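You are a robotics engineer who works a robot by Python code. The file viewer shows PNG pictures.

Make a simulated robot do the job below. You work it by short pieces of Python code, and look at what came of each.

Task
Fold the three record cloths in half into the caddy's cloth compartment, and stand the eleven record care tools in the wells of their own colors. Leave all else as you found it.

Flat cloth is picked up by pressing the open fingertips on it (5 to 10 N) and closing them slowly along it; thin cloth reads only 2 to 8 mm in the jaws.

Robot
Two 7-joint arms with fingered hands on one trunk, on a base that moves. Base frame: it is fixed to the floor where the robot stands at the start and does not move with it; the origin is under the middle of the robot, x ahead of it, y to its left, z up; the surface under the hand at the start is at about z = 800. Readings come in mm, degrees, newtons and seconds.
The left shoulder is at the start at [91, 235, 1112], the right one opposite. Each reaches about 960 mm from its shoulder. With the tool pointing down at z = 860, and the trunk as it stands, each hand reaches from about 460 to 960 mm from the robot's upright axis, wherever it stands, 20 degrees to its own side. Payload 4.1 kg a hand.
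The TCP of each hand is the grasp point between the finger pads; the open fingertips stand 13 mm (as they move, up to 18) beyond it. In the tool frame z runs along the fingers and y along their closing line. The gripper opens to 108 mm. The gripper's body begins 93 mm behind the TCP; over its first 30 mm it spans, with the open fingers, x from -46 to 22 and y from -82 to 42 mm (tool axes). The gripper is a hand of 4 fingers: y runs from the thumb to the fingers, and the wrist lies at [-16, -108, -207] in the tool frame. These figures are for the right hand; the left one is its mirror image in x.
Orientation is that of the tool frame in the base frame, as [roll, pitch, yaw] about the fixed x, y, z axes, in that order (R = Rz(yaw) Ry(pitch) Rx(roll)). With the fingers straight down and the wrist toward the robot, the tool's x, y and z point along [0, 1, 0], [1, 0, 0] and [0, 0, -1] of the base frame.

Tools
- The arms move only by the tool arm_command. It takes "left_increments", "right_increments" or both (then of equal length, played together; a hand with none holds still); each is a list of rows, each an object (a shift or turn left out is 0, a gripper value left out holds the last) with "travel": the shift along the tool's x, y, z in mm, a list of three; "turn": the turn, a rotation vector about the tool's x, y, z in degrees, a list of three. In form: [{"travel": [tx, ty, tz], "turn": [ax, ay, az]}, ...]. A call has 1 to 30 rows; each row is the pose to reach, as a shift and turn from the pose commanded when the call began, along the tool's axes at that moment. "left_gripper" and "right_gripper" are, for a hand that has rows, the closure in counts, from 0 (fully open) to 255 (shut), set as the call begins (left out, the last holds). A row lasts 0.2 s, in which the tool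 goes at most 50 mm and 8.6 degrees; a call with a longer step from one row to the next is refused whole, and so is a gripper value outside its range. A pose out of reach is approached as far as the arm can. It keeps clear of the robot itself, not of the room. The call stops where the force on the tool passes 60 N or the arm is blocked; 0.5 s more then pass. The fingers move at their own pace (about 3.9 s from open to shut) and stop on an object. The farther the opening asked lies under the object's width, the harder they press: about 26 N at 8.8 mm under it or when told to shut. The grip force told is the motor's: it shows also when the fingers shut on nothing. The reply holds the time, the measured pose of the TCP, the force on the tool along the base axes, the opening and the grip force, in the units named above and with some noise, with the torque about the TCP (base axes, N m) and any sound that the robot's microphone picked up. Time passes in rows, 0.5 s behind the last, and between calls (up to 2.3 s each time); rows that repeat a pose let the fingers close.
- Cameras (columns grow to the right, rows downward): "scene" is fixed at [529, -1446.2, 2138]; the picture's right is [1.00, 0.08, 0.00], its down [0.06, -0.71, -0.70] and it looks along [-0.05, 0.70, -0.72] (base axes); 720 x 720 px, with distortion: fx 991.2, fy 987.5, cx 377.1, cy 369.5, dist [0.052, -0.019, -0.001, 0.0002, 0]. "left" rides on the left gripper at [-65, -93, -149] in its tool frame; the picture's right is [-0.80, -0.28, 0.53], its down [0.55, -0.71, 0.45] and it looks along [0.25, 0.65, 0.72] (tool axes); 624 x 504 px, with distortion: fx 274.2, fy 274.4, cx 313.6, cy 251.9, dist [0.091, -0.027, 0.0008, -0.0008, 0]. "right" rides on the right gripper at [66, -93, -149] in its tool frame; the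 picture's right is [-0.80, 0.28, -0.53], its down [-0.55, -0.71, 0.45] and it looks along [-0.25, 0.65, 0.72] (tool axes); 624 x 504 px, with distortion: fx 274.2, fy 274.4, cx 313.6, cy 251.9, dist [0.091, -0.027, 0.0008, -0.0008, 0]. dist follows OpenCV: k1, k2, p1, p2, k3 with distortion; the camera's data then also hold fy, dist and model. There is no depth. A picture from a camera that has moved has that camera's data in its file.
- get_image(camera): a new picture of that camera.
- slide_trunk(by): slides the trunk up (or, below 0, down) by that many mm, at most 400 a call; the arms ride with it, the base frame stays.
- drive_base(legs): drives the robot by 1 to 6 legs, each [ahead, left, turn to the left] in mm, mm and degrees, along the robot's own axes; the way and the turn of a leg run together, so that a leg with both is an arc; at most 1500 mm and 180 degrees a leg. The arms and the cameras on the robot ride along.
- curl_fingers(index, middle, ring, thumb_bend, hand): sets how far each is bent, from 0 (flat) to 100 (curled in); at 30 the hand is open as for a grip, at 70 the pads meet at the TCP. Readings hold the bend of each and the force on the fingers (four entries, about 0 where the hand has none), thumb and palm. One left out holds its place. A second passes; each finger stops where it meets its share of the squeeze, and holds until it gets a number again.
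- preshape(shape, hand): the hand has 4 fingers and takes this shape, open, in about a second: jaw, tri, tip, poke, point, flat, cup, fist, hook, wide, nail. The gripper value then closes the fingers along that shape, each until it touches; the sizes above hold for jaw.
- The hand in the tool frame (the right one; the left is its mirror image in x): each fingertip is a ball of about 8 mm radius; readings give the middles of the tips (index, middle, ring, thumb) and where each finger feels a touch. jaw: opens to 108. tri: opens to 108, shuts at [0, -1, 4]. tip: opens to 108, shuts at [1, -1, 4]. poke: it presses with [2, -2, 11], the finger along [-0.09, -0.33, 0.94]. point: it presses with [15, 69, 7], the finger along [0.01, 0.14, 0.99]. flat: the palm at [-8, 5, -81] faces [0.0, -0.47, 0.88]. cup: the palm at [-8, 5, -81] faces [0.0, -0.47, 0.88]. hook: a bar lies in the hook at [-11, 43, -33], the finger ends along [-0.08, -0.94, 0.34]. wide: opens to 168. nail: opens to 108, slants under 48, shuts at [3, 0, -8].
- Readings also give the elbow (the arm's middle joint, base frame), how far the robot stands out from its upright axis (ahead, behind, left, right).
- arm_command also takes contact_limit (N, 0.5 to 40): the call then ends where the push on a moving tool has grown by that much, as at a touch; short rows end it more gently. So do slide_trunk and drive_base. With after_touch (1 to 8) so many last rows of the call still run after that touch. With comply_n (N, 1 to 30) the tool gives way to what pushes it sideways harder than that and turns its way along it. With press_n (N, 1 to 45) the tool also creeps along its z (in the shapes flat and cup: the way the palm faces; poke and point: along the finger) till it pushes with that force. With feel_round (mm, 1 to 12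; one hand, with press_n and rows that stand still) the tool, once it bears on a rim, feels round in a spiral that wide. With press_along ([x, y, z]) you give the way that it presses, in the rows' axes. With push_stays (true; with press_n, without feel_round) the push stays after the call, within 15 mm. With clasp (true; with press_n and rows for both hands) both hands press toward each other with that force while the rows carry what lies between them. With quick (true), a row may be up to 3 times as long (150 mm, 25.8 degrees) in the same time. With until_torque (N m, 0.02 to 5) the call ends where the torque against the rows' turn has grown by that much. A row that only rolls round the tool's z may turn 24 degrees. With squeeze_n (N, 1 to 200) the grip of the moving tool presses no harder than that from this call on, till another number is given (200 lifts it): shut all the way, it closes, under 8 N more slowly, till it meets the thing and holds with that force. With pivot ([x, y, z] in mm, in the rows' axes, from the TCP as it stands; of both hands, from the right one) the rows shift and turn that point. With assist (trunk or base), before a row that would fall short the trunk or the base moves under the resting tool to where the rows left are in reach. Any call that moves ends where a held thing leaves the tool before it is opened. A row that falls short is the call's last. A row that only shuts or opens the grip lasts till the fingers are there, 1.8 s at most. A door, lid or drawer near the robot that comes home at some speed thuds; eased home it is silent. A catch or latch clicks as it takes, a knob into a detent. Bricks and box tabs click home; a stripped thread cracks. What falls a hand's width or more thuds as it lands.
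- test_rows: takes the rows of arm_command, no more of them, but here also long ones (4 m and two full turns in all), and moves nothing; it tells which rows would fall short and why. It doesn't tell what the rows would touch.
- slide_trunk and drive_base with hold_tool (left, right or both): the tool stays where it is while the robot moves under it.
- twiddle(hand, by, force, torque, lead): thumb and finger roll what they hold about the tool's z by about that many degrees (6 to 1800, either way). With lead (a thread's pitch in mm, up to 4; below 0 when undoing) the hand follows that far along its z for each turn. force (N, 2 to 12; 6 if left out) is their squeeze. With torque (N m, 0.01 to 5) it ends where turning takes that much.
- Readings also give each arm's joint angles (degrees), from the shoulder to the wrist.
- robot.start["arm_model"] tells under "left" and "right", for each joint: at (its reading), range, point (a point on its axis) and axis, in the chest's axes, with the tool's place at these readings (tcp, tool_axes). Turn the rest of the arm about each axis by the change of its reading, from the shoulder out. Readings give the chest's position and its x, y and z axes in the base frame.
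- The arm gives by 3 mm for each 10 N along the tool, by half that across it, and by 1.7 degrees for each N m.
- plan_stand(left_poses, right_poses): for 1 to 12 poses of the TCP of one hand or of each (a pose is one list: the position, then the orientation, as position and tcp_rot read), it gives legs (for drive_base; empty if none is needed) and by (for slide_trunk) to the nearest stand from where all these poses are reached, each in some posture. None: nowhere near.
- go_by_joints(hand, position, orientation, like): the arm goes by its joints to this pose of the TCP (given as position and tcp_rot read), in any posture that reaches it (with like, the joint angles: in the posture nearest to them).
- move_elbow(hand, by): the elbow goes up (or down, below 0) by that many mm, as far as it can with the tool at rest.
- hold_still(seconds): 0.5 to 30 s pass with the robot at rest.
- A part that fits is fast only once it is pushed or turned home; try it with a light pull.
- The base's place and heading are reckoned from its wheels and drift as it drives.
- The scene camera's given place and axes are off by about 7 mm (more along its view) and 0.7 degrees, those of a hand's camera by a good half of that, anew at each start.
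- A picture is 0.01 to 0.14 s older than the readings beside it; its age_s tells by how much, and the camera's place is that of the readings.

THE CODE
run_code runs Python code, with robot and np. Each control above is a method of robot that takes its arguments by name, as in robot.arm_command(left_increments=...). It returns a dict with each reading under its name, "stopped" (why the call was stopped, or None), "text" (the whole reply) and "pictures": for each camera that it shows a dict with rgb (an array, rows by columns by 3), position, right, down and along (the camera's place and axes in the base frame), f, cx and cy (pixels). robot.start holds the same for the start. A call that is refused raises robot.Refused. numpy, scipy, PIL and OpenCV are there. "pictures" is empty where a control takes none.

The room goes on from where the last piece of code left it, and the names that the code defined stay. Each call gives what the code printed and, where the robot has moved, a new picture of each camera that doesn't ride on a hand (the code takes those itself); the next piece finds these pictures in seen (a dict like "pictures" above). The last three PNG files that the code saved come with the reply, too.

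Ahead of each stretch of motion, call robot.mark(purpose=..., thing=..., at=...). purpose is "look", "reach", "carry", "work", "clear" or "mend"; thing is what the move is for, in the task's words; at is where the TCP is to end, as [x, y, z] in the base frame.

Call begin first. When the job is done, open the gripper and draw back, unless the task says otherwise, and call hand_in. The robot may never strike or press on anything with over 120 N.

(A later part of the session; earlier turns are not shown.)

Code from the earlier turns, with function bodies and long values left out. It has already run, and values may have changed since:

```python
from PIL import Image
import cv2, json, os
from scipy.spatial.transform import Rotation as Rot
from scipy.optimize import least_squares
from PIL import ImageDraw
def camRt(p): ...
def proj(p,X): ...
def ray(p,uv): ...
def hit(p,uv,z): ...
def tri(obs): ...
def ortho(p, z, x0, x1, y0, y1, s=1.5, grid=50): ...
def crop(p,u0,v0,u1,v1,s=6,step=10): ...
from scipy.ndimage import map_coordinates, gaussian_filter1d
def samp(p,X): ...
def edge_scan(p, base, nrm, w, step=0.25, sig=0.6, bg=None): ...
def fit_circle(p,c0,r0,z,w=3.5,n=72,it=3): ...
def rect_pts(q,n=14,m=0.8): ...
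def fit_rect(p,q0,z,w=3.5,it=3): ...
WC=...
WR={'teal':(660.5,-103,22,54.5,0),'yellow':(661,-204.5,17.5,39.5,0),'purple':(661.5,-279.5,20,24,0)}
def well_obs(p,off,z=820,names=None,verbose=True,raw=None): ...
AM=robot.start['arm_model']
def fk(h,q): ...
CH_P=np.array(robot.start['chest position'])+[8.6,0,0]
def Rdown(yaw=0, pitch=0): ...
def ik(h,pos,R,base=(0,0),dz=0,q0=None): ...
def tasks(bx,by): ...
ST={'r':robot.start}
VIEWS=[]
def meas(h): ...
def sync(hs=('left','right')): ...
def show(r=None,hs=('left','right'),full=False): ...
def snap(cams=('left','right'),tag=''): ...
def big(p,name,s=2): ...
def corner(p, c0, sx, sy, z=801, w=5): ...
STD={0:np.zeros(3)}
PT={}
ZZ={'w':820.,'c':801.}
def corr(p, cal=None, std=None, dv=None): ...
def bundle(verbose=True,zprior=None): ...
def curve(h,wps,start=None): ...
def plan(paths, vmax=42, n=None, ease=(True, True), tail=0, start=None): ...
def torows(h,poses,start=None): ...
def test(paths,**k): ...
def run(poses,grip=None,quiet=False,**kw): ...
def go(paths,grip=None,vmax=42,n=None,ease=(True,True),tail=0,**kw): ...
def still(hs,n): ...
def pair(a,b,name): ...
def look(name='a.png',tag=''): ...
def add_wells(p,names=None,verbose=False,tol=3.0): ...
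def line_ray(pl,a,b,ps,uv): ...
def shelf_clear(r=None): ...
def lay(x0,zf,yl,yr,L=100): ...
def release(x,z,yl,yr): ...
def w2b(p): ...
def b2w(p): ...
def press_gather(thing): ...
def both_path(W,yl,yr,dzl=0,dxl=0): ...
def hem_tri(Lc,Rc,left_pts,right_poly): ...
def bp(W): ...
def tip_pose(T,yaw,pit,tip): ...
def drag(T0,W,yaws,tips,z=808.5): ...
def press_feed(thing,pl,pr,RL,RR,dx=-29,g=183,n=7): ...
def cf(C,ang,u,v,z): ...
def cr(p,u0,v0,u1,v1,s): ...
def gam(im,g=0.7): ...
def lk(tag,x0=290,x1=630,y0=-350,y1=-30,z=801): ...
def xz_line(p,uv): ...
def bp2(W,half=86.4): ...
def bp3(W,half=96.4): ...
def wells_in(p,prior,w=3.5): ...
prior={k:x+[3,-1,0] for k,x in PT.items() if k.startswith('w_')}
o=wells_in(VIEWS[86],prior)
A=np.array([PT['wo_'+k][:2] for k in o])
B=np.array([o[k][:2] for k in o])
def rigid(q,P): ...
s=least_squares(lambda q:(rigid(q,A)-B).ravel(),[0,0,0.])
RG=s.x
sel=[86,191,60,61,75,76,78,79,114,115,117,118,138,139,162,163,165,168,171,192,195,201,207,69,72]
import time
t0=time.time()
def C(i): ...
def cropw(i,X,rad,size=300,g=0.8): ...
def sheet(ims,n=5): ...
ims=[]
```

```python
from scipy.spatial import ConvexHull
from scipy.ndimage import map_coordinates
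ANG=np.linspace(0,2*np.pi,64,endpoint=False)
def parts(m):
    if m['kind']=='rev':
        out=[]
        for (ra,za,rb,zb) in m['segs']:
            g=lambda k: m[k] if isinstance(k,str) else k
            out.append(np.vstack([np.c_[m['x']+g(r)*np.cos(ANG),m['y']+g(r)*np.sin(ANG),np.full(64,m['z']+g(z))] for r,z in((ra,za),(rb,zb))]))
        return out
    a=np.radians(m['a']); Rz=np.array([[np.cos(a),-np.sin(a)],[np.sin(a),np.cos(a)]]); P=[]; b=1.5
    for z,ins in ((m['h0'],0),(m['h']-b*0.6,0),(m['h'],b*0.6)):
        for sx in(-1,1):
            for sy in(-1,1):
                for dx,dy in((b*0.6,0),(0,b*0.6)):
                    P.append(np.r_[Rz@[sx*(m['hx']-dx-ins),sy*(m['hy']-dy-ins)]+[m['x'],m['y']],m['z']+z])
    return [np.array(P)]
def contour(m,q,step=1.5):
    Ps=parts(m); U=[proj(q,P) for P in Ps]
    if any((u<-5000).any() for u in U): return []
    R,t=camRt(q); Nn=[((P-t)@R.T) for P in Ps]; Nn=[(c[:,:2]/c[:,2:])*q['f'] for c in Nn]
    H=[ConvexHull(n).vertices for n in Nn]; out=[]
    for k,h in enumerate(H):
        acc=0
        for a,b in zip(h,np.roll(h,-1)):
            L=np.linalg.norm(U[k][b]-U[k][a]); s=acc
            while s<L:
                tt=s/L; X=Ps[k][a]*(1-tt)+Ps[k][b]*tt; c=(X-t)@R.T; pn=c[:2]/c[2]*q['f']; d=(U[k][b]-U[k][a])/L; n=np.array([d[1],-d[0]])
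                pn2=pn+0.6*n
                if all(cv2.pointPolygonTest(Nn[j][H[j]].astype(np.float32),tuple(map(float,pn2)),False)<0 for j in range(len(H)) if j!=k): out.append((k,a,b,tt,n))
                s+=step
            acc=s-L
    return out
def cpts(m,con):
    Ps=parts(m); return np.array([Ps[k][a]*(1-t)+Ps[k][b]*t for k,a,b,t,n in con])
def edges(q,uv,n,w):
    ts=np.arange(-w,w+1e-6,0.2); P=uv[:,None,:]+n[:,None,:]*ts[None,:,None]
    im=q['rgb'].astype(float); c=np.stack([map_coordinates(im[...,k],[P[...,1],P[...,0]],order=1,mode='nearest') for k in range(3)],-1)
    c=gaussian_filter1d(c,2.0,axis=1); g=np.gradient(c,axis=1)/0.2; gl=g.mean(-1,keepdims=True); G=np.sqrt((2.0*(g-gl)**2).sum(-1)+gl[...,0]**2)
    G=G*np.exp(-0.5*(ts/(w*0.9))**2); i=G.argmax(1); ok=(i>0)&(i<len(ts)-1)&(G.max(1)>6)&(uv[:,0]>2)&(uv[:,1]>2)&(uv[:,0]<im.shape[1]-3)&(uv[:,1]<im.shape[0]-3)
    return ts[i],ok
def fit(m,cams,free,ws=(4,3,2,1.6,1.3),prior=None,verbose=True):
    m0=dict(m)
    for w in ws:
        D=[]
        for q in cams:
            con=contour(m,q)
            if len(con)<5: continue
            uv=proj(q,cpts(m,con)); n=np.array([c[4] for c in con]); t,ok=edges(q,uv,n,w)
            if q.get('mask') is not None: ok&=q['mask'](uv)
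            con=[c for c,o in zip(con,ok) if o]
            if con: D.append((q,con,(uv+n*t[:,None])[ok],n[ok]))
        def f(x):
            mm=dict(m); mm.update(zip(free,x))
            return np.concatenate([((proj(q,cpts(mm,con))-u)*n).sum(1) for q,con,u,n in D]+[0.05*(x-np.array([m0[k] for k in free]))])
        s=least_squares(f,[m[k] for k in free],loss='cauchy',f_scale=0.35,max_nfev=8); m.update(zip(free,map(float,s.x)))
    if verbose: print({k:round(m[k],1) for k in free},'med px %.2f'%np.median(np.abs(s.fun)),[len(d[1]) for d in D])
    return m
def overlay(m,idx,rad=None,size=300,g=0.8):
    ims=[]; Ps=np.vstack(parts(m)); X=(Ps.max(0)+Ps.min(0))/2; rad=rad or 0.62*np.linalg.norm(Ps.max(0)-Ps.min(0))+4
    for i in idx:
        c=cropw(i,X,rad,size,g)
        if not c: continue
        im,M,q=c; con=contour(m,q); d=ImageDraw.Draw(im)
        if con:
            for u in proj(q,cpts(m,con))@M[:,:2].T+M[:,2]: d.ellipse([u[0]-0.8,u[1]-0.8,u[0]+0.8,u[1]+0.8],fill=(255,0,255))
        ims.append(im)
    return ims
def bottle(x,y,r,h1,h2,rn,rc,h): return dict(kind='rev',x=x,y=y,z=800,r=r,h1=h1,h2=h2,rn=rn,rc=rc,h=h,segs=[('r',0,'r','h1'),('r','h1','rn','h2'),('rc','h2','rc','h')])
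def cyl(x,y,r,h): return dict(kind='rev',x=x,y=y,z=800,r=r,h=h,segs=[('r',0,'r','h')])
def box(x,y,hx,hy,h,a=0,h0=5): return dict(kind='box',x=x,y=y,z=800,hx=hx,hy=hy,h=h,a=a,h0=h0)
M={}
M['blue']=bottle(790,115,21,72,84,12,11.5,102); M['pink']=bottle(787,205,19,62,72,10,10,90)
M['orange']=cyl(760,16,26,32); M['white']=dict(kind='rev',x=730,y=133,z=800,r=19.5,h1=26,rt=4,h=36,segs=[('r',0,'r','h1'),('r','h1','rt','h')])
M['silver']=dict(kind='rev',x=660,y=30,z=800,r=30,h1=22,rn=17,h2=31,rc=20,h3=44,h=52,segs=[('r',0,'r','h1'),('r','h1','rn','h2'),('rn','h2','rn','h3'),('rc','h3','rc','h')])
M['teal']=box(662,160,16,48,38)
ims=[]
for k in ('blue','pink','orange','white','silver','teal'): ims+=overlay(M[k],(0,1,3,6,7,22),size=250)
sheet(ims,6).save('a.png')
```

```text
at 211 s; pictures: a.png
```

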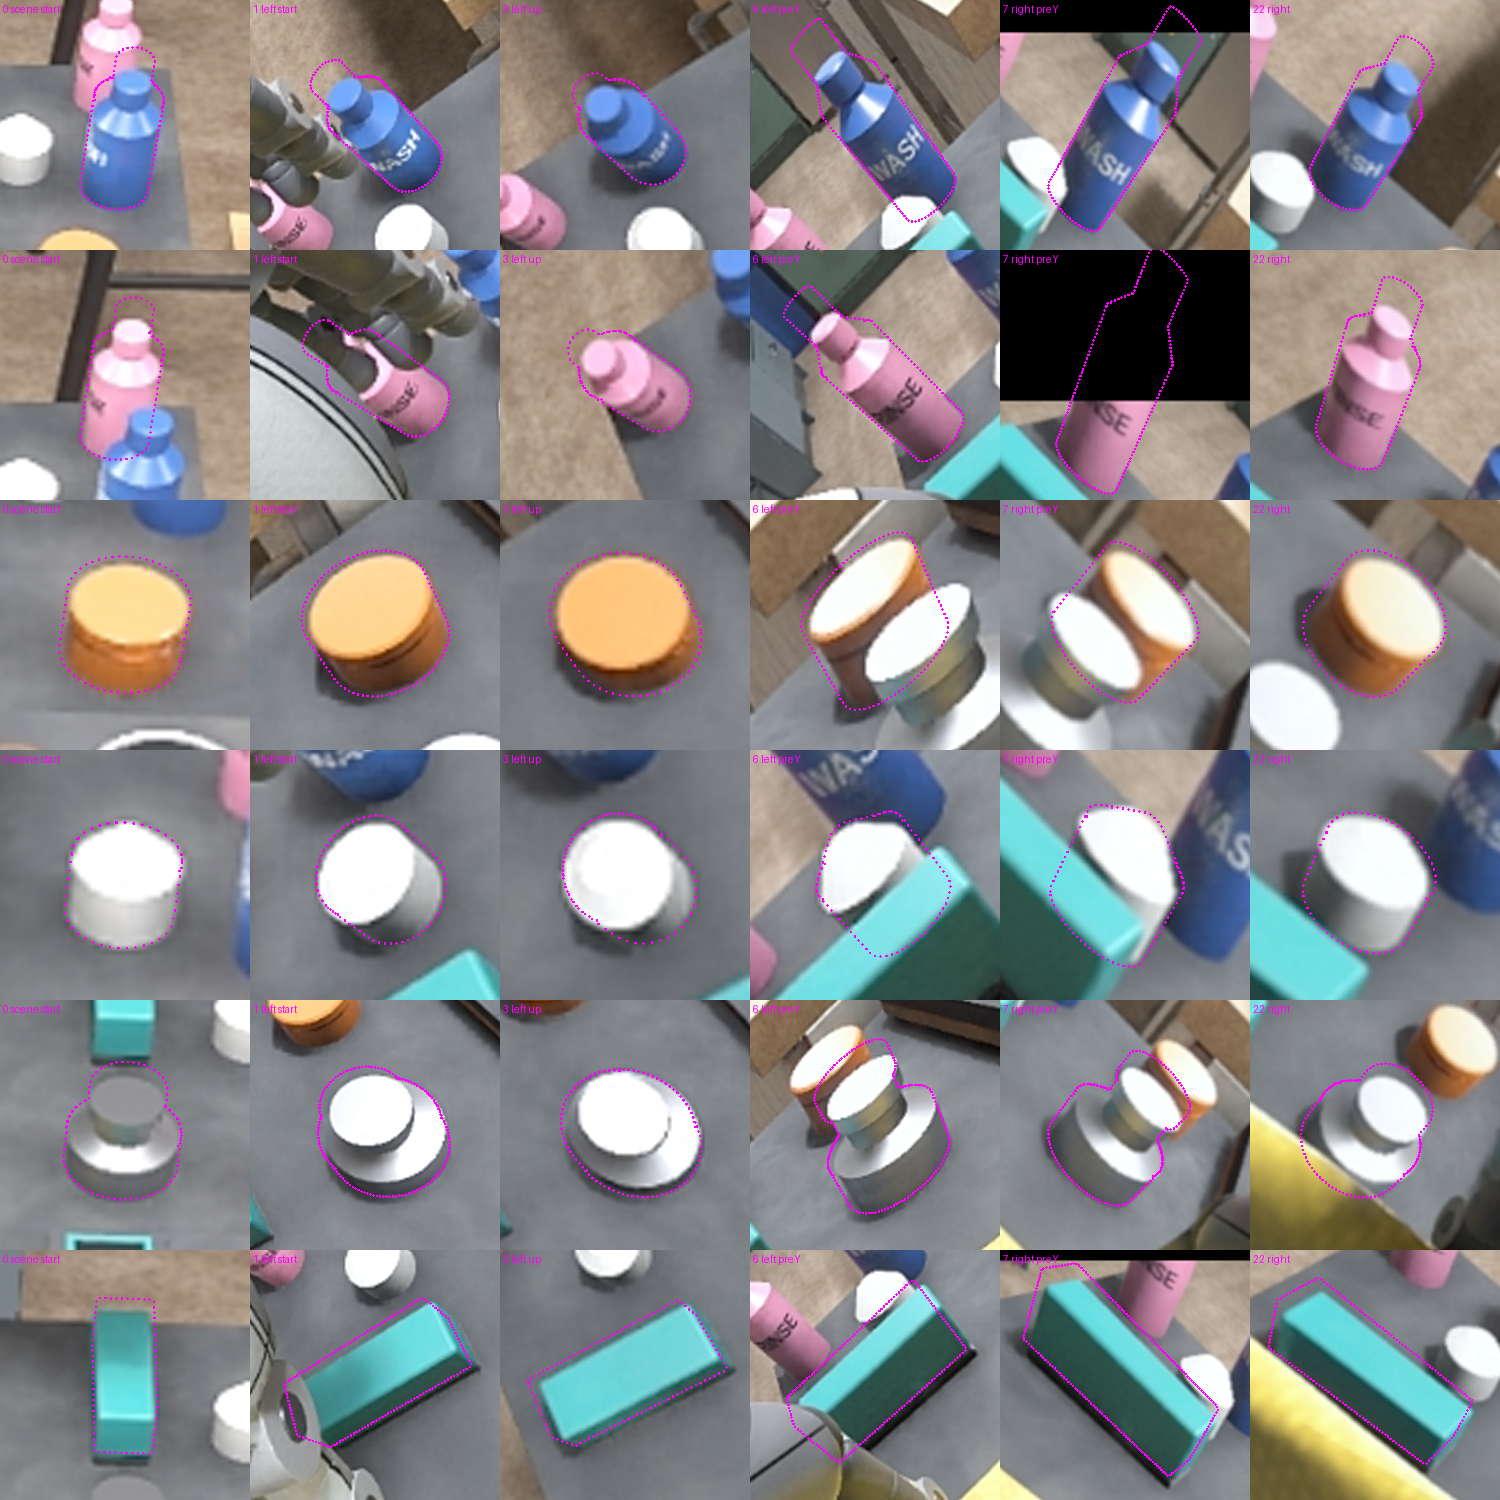

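```python
M['blue']=bottle(790,115,21,60,70,11,11.5,85); M['pink']=bottle(786,205,19,54,63,9,10,76)
M['orange']=cyl(760,15,25,30); M['silver'].update(h=44,h3=38,h2=26,h1=20,r=29.5,rc=20,rn=17); M['teal']=box(662,155,15.5,48,35)
B6=['x','y','r','h1','h2','rc','h']
fit(M['blue'],[C(i) for i in(0,1,3,6,7,21,22)],B6); fit(M['pink'],[C(i) for i in(0,3,6,21,22)],B6)
fit(M['orange'],[C(i) for i in(0,1,3,21,22,195,201)],['x','y','r','h']); fit(M['white'],[C(i) for i in(0,1,3,21,22,195)],['x','y','r','h1','h'])
fit(M['silver'],[C(i) for i in(0,1,3,6,7,21,192)],['x','y','r','h1','rc','h']); fit(M['teal'],[C(i) for i in(0,3,6,7,22,192)],['x','y','hx','hy','h','a'])
ims=[]
for k in ('blue','pink','orange','white','silver','teal'): ims+=overlay(M[k],(0,1,3,6,7,22),size=250)
sheet(ims,6).save('a.png')
ims=[]
for X,idx in [((577,-303,815),(209,207,201,135,159,117)),((586,-389,825),(209,207,181,184,195,175)),((584,-582,815),(209,208,183,174,202,166)),((352,-341,825),(209,118,121,177,142,174)),((558,-53,815),(209,192,139,136,115,3))]:
    for i in idx:
        c=cropw(i,X,48,250); ims.append(c[0] if c else Image.new('RGB',(250,250)))
sheet(ims,6).save('b.png')
```

```text
{'x': 789.7, 'y': 115.2, 'r': 20.9, 'h1': 58.5, 'h2': 68.2, 'rc': 11.6, 'h': 86.0} med px 0.10 [92, 119, 82, 129, 141, 116, 121]
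{'x': 787.0, 'y': 205.1, 'r': 18.1, 'h1': 51.4, 'h2': 61.0, 'rc': 9.8, 'h': 75.9} med px 0.11 [72, 67, 117, 95, 115]
{'x': 760.2, 'y': 14.8, 'r': 24.4, 'h': 29.9} med px 0.10 [60, 89, 63, 80, 70, 87, 97]
{'x': 730.2, 'y': 134.6, 'r': 19.2, 'h1': 22.7, 'h': 37.2} med px 0.11 [64, 93, 70, 78, 85, 88]
{'x': 659.2, 'y': 28.5, 'r': 29.0, 'h1': 20.4, 'rc': 19.0, 'h': 44.8} med px 0.11 [81, 139, 124, 157, 115, 124, 87]
{'x': 660.5, 'y': 156.6, 'hx': 15.3, 'hy': 47.3, 'h': 34.0, 'a': 0.4} med px 0.10 [73, 100, 134, 186, 152, 106]
at 211 s; pictures: a.png, b.png
```

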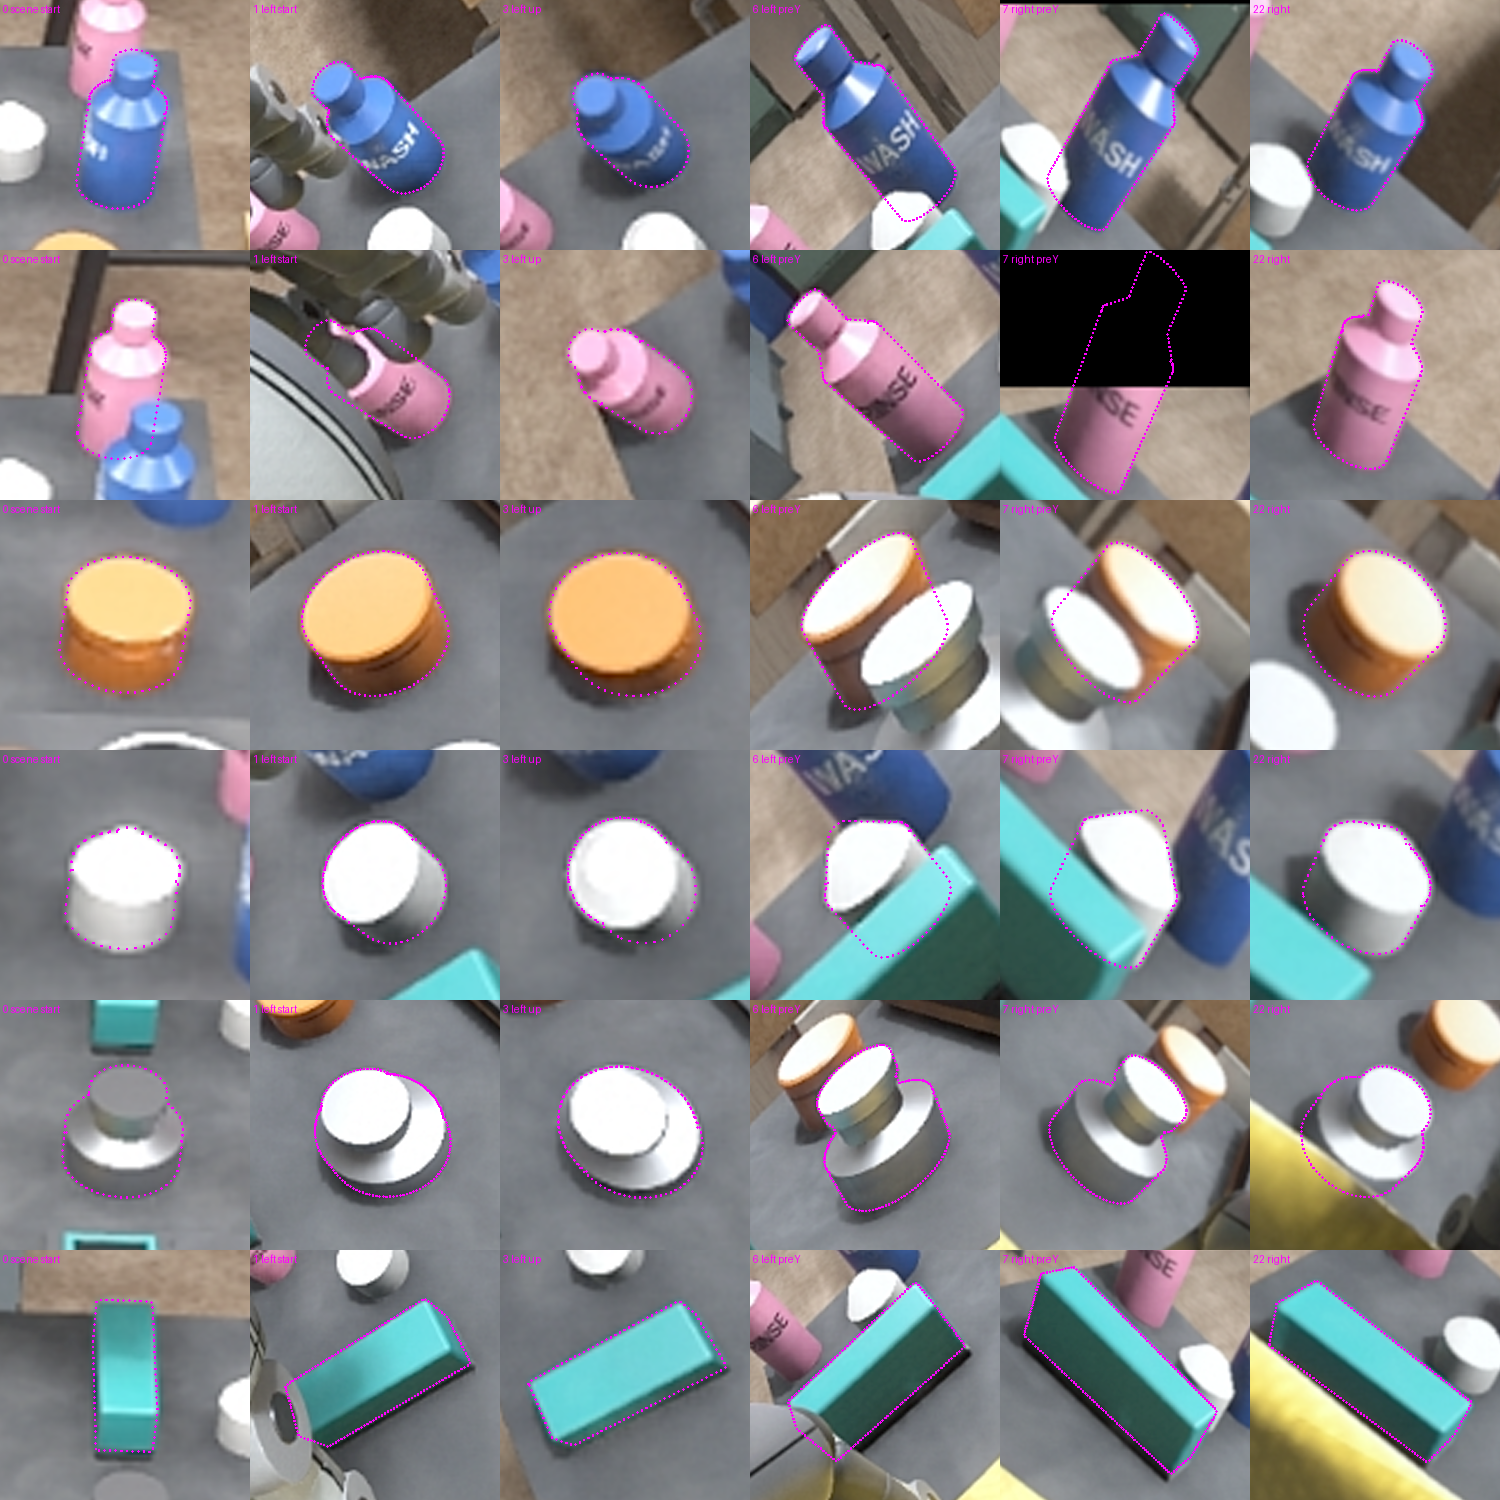

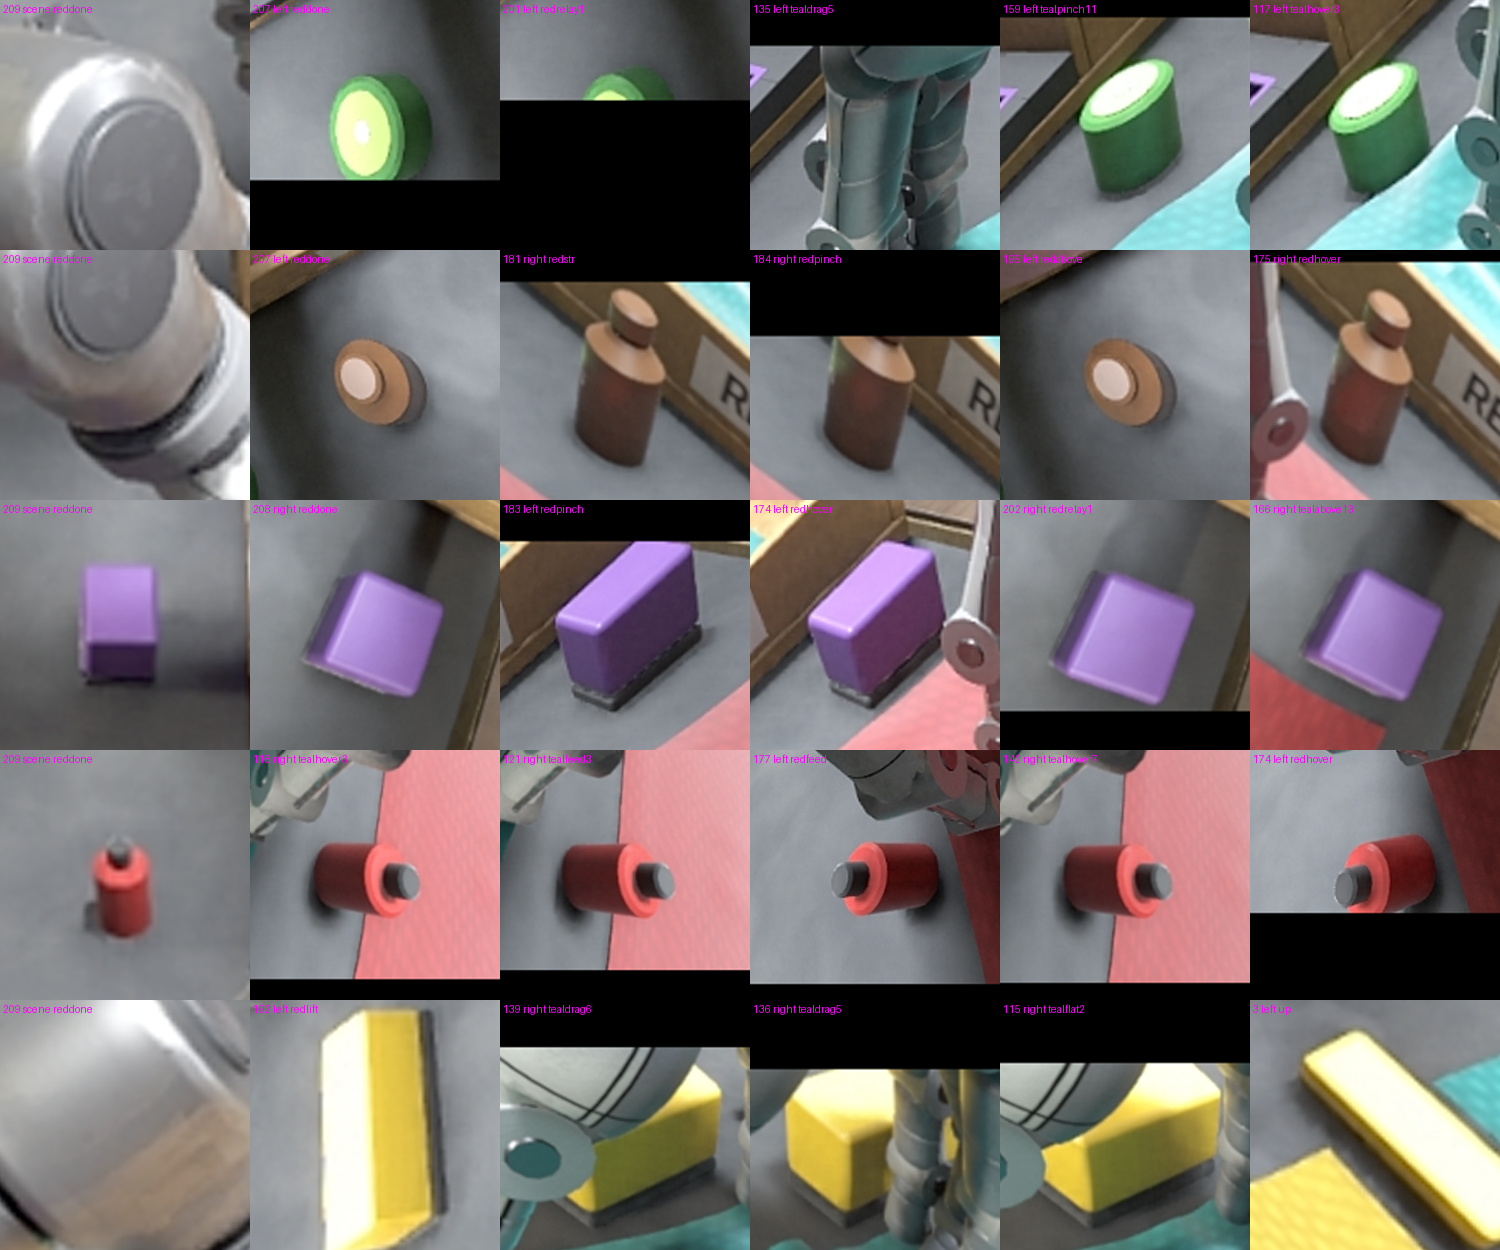

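```python
M['green']=cyl(576,-303,15,27); M['brown']=bottle(585,-389,12,33,40,7,7,49); M['red']=bottle(351,-341,10.5,33,35,9,5,45)
M['purple']=box(582,-582,13.5,17.5,30); M['yellow']=box(558,-52,33,11,28,a=2)
VW={'green':(191,207,159,156,195,165),'brown':(191,207,181,195,175,171),'red':(191,118,121,177,142,206),'purple':(191,208,174,202,166,180),'yellow':(191,192,139,136,182,195)}
fit(M['green'],[C(i) for i in VW['green']],['x','y','r','h']); fit(M['brown'],[C(i) for i in VW['brown']],B6); fit(M['red'],[C(i) for i in VW['red']],['x','y','r','h1','rc','h'])
for k in('purple','yellow'): fit(M[k],[C(i) for i in VW[k]],['x','y','hx','hy','h','a'])
ims=[]
for k in VW:
    o=overlay(M[k],VW[k],size=250); ims+=o+[Image.new('RGB',(250,250))]*(6-len(o))
sheet(ims,6).save('a.png')
pair(gam(ortho(C(201),822.9,625,825,-325,-45,s=3.8,grid=0),0.8),gam(ortho(C(163),822.9,625,825,-325,-45,s=3.8,grid=0),0.8),'b.png')
```

```text
{'x': 575.8, 'y': -304.1, 'r': 14.7, 'h': 24.9} med px 0.11 [44, 86, 113, 112, 93, 75]
{'x': 584.2, 'y': -388.6, 'r': 12.4, 'h1': 33.5, 'h2': 37.7, 'rc': 7.3, 'h': 42.5} med px 0.10 [61, 151, 133, 130, 125, 173]
{'x': 351.1, 'y': -341.7, 'r': 10.3, 'h1': 31.6, 'rc': 4.3, 'h': 42.4} med px 0.11 [52, 137, 154, 153, 142, 52]
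{'x': 581.8, 'y': -581.8, 'hx': 13.8, 'hy': 17.8, 'h': 30.3, 'a': 2.4} med px 0.28 [61, 133, 122, 140, 119, 121]
{'x': 557.1, 'y': -56.7, 'hx': 32.7, 'hy': 10.5, 'h': 31.5, 'a': 5.0} med px 0.11 [68, 112, 122, 112, 68]
at 211 s; pictures: a.png, b.png
```

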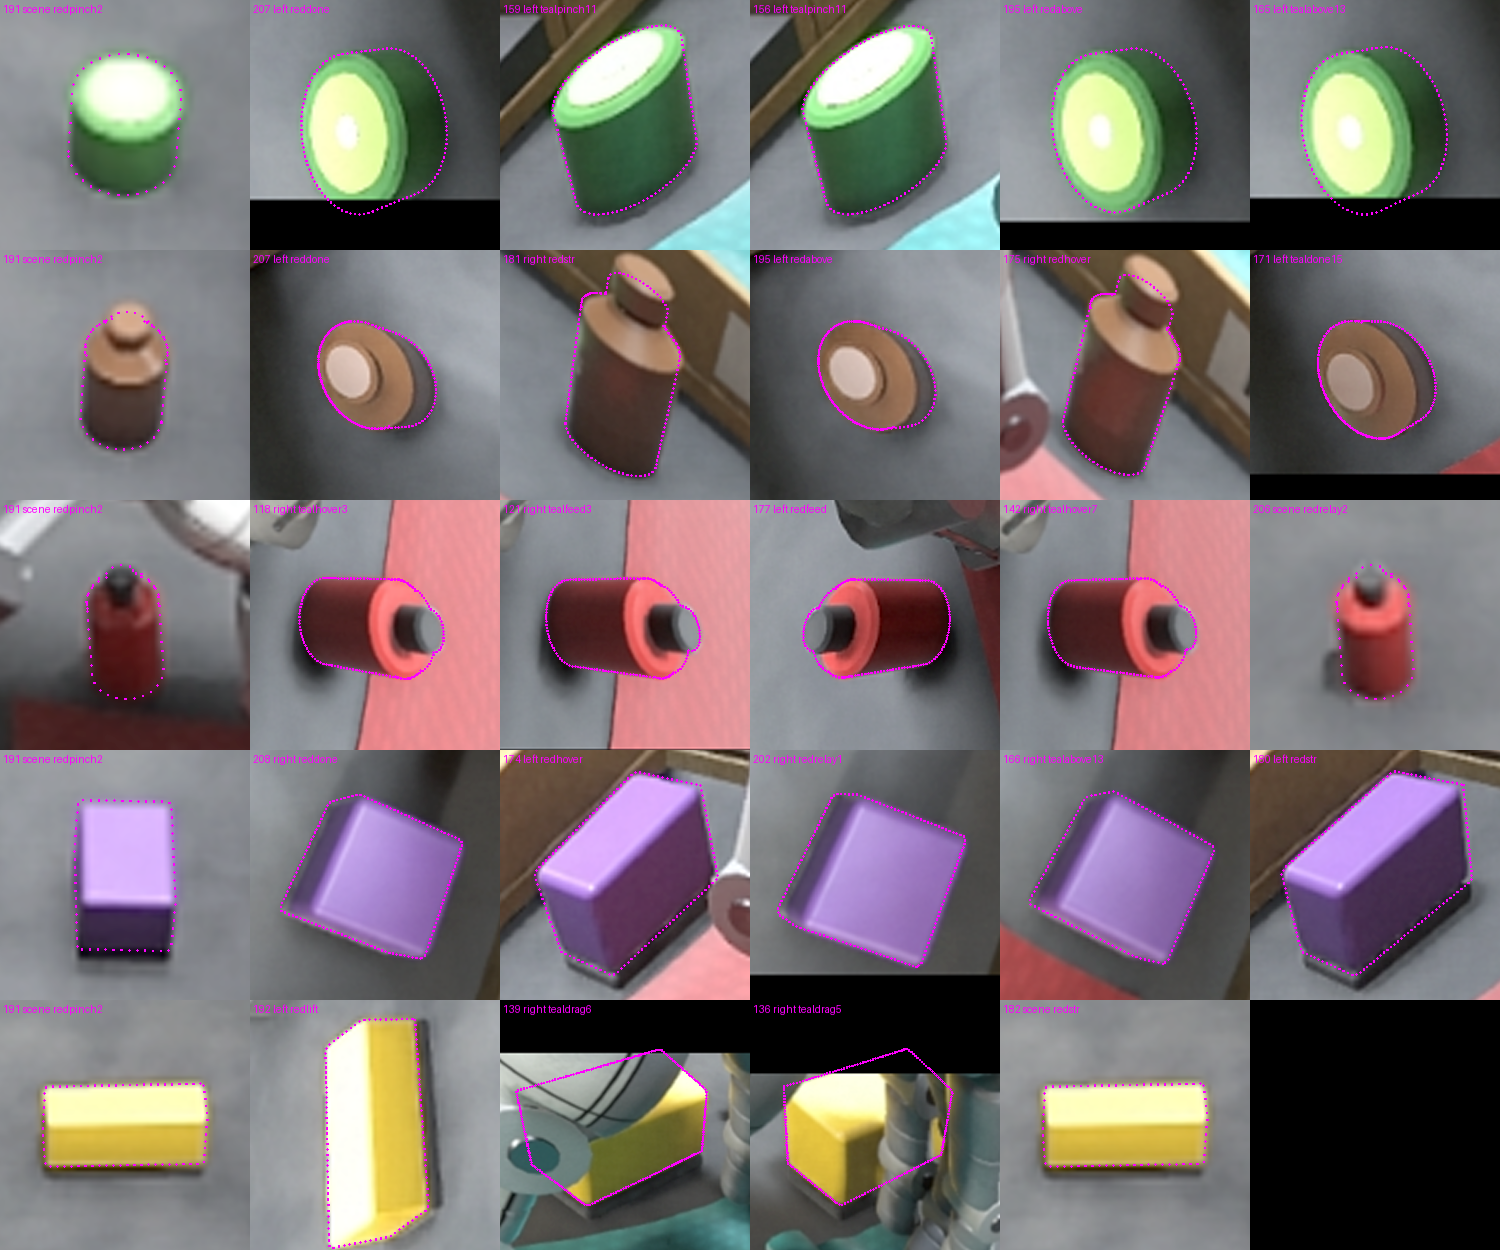

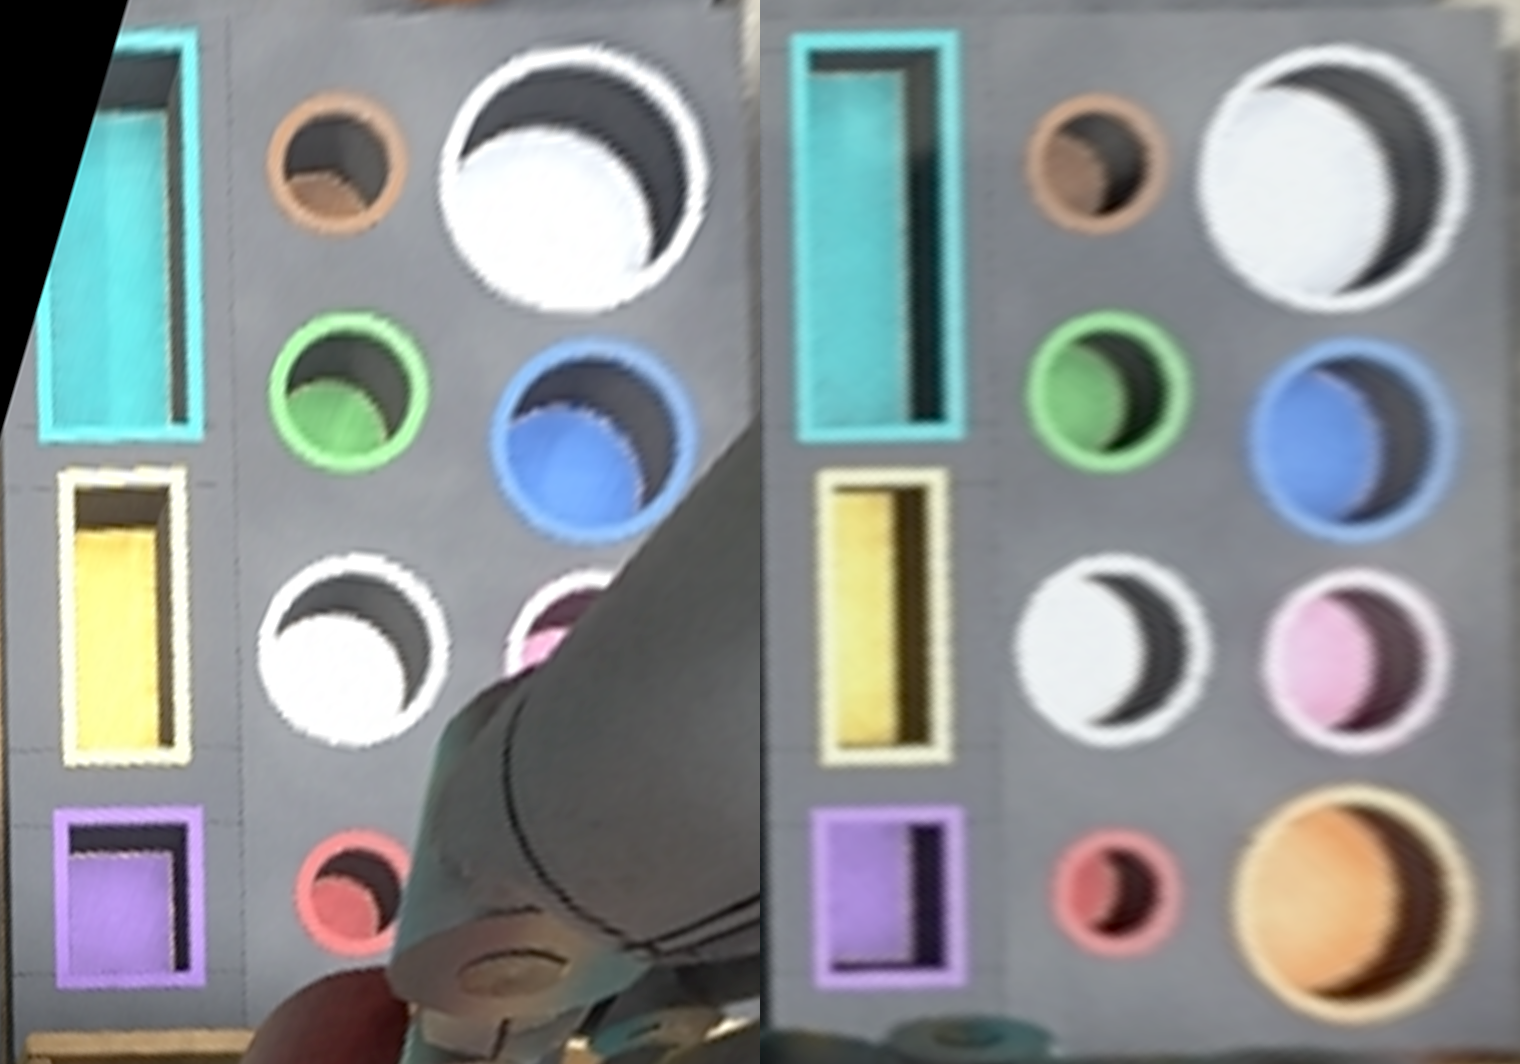

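```python
M['brown'].update(h=47,h2=39); 
def toolpose(p,h):
    s=p['state']; P=b2w(s[h+'_position']); R=Rot.from_euler('z',STD[1][2],degrees=True).as_matrix()@Rot.from_euler('xyz',s[h+'_tcp_rot'],degrees=True).as_matrix(); return P,R
def onplane(i,h,uv,xp):
    q=C(i); P,R=toolpose(VIEWS[i],h); t,d=ray(q,uv); t=R.T@(t-P); d=R.T@d[0]; return np.round(t+d*(xp-t[0])/d[0],1)
print('w25',onplane(153,'right',(511,126),17),onplane(153,'right',(490,82),18))
print('w25',onplane(180,'right',(547,90),17),onplane(180,'right',(531,43),18))
print('w75',onplane(174,'right',(456,110),17),onplane(174,'right',(446,70),18))
print('w105',onplane(117,'right',(453,105),17),onplane(117,'right',(457,66),18))
print('thumb25',onplane(153,'left',(325,337),-8),onplane(153,'left',(293,337),-8))
print('thumb75',onplane(174,'left',(331,375),-3),onplane(174,'left',(293,350),-4))
print('thumb105',onplane(117,'left',(331,389),-1),onplane(117,'left',(293,346),-3))
print('thumb25 from R',onplane(154,'left',(33,108),-8), onplane(157,'left',(33,111),-8))
# side picture of the right hand in its own plane
p=VIEWS[182]; P,R=toolpose(p,'right'); q=corr(p)
def plane_img(q,P,R,x,s=5):
    ys=np.arange(-90,90,1/s); zs=np.arange(-130,25,1/s); Y,Z=np.meshgrid(ys,zs); X=P+np.stack([np.full_like(Y,x),Y,Z],-1)@R.T
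    uv=proj(q,X).astype(np.float32); im=gam(Image.fromarray(cv2.remap(q['rgb'],uv[...,0],uv[...,1],cv2.INTER_CUBIC)),0.6); d=ImageDraw.Draw(im,'RGBA')
    for y in range(-80,90,20): d.line([((y+90)*s,0),((y+90)*s,im.size[1])],fill=(0,255,255,90)); d.text(((y+90)*s+2,2),str(y),fill=(255,0,255))
    for z in range(-120,25,20): d.line([(0,(z+130)*s),(im.size[0],(z+130)*s)],fill=(0,255,255,90)); d.text((2,(z+130)*s+2),str(z),fill=(255,0,255))
    return im
Pl,Rl=toolpose(VIEWS[154],'left')
pair(plane_img(q,P,R,-5,4.2),plane_img(C(154),Pl,Rl,-8,4.2),'a.png')
print(AM['left']['range'],AM['right']['range'])
```

```text
w25 [17.  33.  -8.7] [ 18.   43.8 -34.3]
w25 [17.  33.  -9.8] [ 18.   43.1 -33.8]
w75 [ 17.   54.1 -10.1] [ 18.   54.3 -38.1]
w105 [ 17.   58.7 -10. ] [ 18.   48.7 -39.2]
thumb25 [ -8.  -28.2 -16.7] [ -8.  -36.4 -49.6]
thumb75 [ -3.  -45.6 -13.1] [ -4.  -39.4 -45.3]
thumb105 [ -1.  -51.7 -14.1] [ -3.  -36.7 -43.1]
thumb25 from R [ -8.  -29.8 -17.3] [ -8.  -28.2 -16.8]
[[-66.0, 170.0], [-23.0, 147.0], [-147.0, 147.0], [2.0, 144.0], [-164.0, 164.0], [-115.0, 115.0], [-172.0, 172.0]] [[-66.0, 170.0], [-23.0, 147.0], [-147.0, 147.0], [2.0, 144.0], [-164.0, 164.0], [-115.0, 115.0], [-172.0, 172.0]]
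at 211 s; pictures: a.png
```

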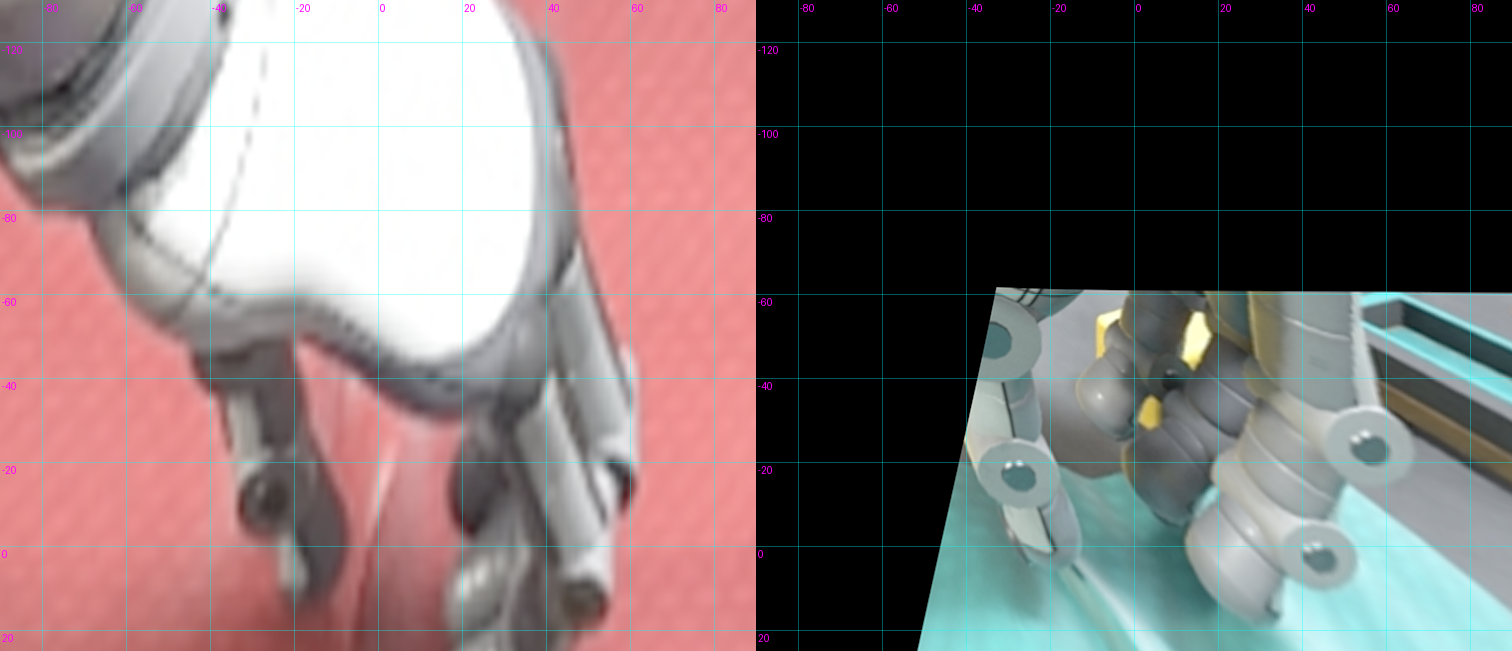

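```python
print(CH_P,ST['r']['chest position'])
cp=np.array(ST['r']['chest position'])
def ikc(h,pos,yaw,pit=0,ddz=0,db=(0,0),q0=None):
    q,e,m,P=ik(h,w2b(pos),Rdown(yaw,pit),base=(cp[0]-CH_P[0]+db[0],cp[1]-CH_P[1]+db[1]),dz=cp[2]-CH_P[2]+ddz,q0=q0); return q,e,m,P
Wl={k:PT['w_'+k].copy() for k in list(WC)+list(WR)}
for ddz in (0,-120):
  print('trunk',ddz)
  for h,k,yaws,z in [('right','purple',(2,),826),('right','red',(0,),828),('right','green',(0,),822),('right','brown',(0,),830),('left','yellow',(-85,95),826),('right','yellow',(95,),826),('left','teal',(0,),828),('left','white',(0,45,60),821),('left','orange',(0,),826),('left','pink',(0,25),845),('left','blue',(0,20),850),('left','silver',(0,),836)]:
    for yaw in yaws:
        q,e,m,P=ikc(h,(M[k]['x'],M[k]['y'],z),yaw,0,ddz); print(' ',h,k,yaw,np.round(q).astype(int),'err %.1f margin %.0f'%(e,m),'elbow',np.round(P[3]),end='')
    q,e,m,P=ikc(h,(Wl[k][0],Wl[k][1],z+10.5),0,0,ddz); print('  | place',np.round(q).astype(int),'err %.1f margin %.0f'%(e,m))
```

```text
[ 1.8600e+01 -5.0000e-01  1.1023e+03] [12.6, -391.2, 1330.9]
trunk 0
  right purple 2 [ 33  47 -71 107   9 -63  80] err 0.0 margin 37 elbow [ 282. -871. 1106.]  | place [ 53   6 -77  69  16 -70  86] err 0.0 margin 29
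  right red 0 [  8  10 -76 112 -27 -96  75] err 0.0 margin 19 elbow [ 136. -662.  948.]  | place [ 60   2 -80  54  24 -60  83] err 0.0 margin 25
  right green 0 [ 45  11 -79  86   8 -80  90] err 0.0 margin 34 elbow [ 358. -638. 1059.]  | place [  77  -23 -134   22   81  -39   91] err 23.5 margin 0
  right brown 0 [ 43  23 -78  96   8 -78  88] err 0.0 margin 37 elbow [ 353. -718. 1068.]  | place [  78  -23 -123   26   68  -42   95] err 54.1 margin 0
  left yellow -85 [  58   63 -107   74  -19   38   64] err 0.0 margin 40 elbow [ 328.  138. 1257.]  left yellow 95 [  43   47  -75   99   44 -106  159] err 0.0 margin 9 elbow [ 333.   75. 1144.]  | place [ 40  42 -70  96  16 -60  77] err 0.0 margin 48
  right yellow 95 [ 70 -23 -74  24  95 -43 -49] err 11.0 margin 0 elbow [ 353. -392. 1179.]  | place [ 61  -4 -86  55  24 -66  91] err 0.0 margin 19
  left teal 0 [ 27  61 -49  74  54 -31  26] err 0.0 margin 70 elbow [ 235.  159. 1163.]  | place [ 37  53 -68  96  20 -51  72] err 0.0 margin 48
  left white 0 [ 39  52 -54  58  62 -31  17] err 0.0 margin 56 elbow [ 307.  109. 1155.]  left white 45 [ 41  48 -60  59  30 -53  85] err 0.0 margin 57 elbow [ 322.   86. 1143.]  left white 60 [ 43  44 -59  55  29 -62  95] err 0.0 margin 53 elbow [ 340.   62. 1137.]  | place [ 45  37 -70  82  21 -55  72] err 0.0 margin 60
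  left orange 0 [ 44  48 -63  65  44 -34  42] err 0.0 margin 63 elbow [ 335.   80. 1152.]  | place [ 53  24 -71  63  27 -51  68] err 0.0 margin 47
  left pink 0 [ 54  42 -51  21  91 -34 -24] err 22.4 margin 19 elbow [ 391.   36. 1188.]  left pink 25 [ 58  40 -87  21  89 -25  27] err 5.3 margin 19 elbow [ 400.   18. 1186.]  | place [ 52  32 -69  69  30 -51  64] err 0.0 margin 55
  left blue 0 [ 48  44 -51  42  68 -35   5] err 0.0 margin 40 elbow [ 366.   54. 1166.]  left blue 20 [ 48  46 -63  48  47 -37  49] err 0.0 margin 46 elbow [ 360.   62. 1167.]  | place [ 51  38 -68  72  33 -48  61] err 0.0 margin 61
  left silver 0 [ 30  60 -58  89  31 -38  55] err 0.0 margin 55 elbow [ 249.  151. 1160.]  | place [ 49  43 -68  70  36 -42  57] err 0.0 margin 66
trunk -120
  right purple 2 [ 40  54 -67 123  21 -75  79] err 0.0 margin 21 elbow [ 306. -896. 1044.]  | place [ 61  12 -73  85  24 -84  85] err 0.0 margin 31
  right red 0 [  81   13 -115  137   33 -104  150] err 0.0 margin 7 elbow [ 468. -591. 1138.]  | place [ 65   8 -71  71  27 -76  79] err 0.0 margin 31
  right green 0 [ 60  18 -82 103  23 -91  98] err 0.0 margin 24 elbow [ 426. -657. 1029.]  | place [ 82 -13 -92  38  51 -60  85] err 0.0 margin 10
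  right brown 0 [ 56  29 -79 112  22 -89  93] err 0.0 margin 26 elbow [ 409. -737. 1030.]  | place [  90  -23 -114   25   78  -51   84] err 20.2 margin 0
  left yellow -85 [ 49  74 -65 102 114 -51 -62] err 0.1 margin 42 elbow [ 274.  180. 1167.]  left yellow 95 [  63   58  -86  115   63 -106  168] err 0.0 margin 4 elbow [ 370.  102. 1151.]  | place [ 47  49 -65 110  27 -72  75] err 0.0 margin 34
  right yellow 95 [ 74 -10 -70  53  81 -51 -25] err 0.0 margin 13 elbow [ 411. -455. 1087.]  | place [ 67   2 -76  73  28 -81  88] err 0.0 margin 25
  left teal 0 [ 26  69 -37  89  57 -45  26] err 0.0 margin 55 elbow [ 214.  189. 1089.]  | place [ 43  61 -63 110  31 -61  69] err 0.0 margin 34
  left white 0 [ 39  62 -46  75  60 -44  23] err 0.0 margin 69 elbow [ 284.  152. 1085.]  left white 45 [ 43  58 -55  77  35 -66  82] err 0.0 margin 49 elbow [ 310.  130. 1079.]  left white 60 [ 45  54 -54  73  34 -76  93] err 0.0 margin 39 elbow [ 329.  111. 1071.]  | place [ 51  44 -65  97  30 -67  70] err 0.0 margin 47
  left orange 0 [ 46  57 -56  81  48 -48  42] err 0.0 margin 63 elbow [ 325.  120. 1082.]  | place [ 59  31 -66  80  33 -65  66] err 0.0 margin 50
  left pink 0 [ 53  51 -38  39  73 -48 -10] err 0.0 margin 37 elbow [ 368.   86. 1100.]  left pink 25 [ 52  55 -54  52  55 -47  40] err 0.0 margin 50 elbow [ 351.  105. 1103.]  | place [ 57  39 -64  84  36 -64  62] err 0.0 margin 51
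  left blue 0 [ 50  56 -50  63  64 -46  18] err 0.0 margin 61 elbow [ 342.  113. 1099.]  left blue 20 [ 51  56 -57  67  49 -51  51] err 0.0 margin 64 elbow [ 344.  112. 1102.]  | place [ 56  45 -62  85  39 -61  58] err 0.0 margin 54
  left silver 0 [ 33  69 -50 103  41 -50  52] err 0.0 margin 41 elbow [ 241.  180. 1097.]  | place [ 53  51 -62  85  42 -55  54] err 0.0 margin 59
at 211 s; pictures: none, as the robot has not moved
```

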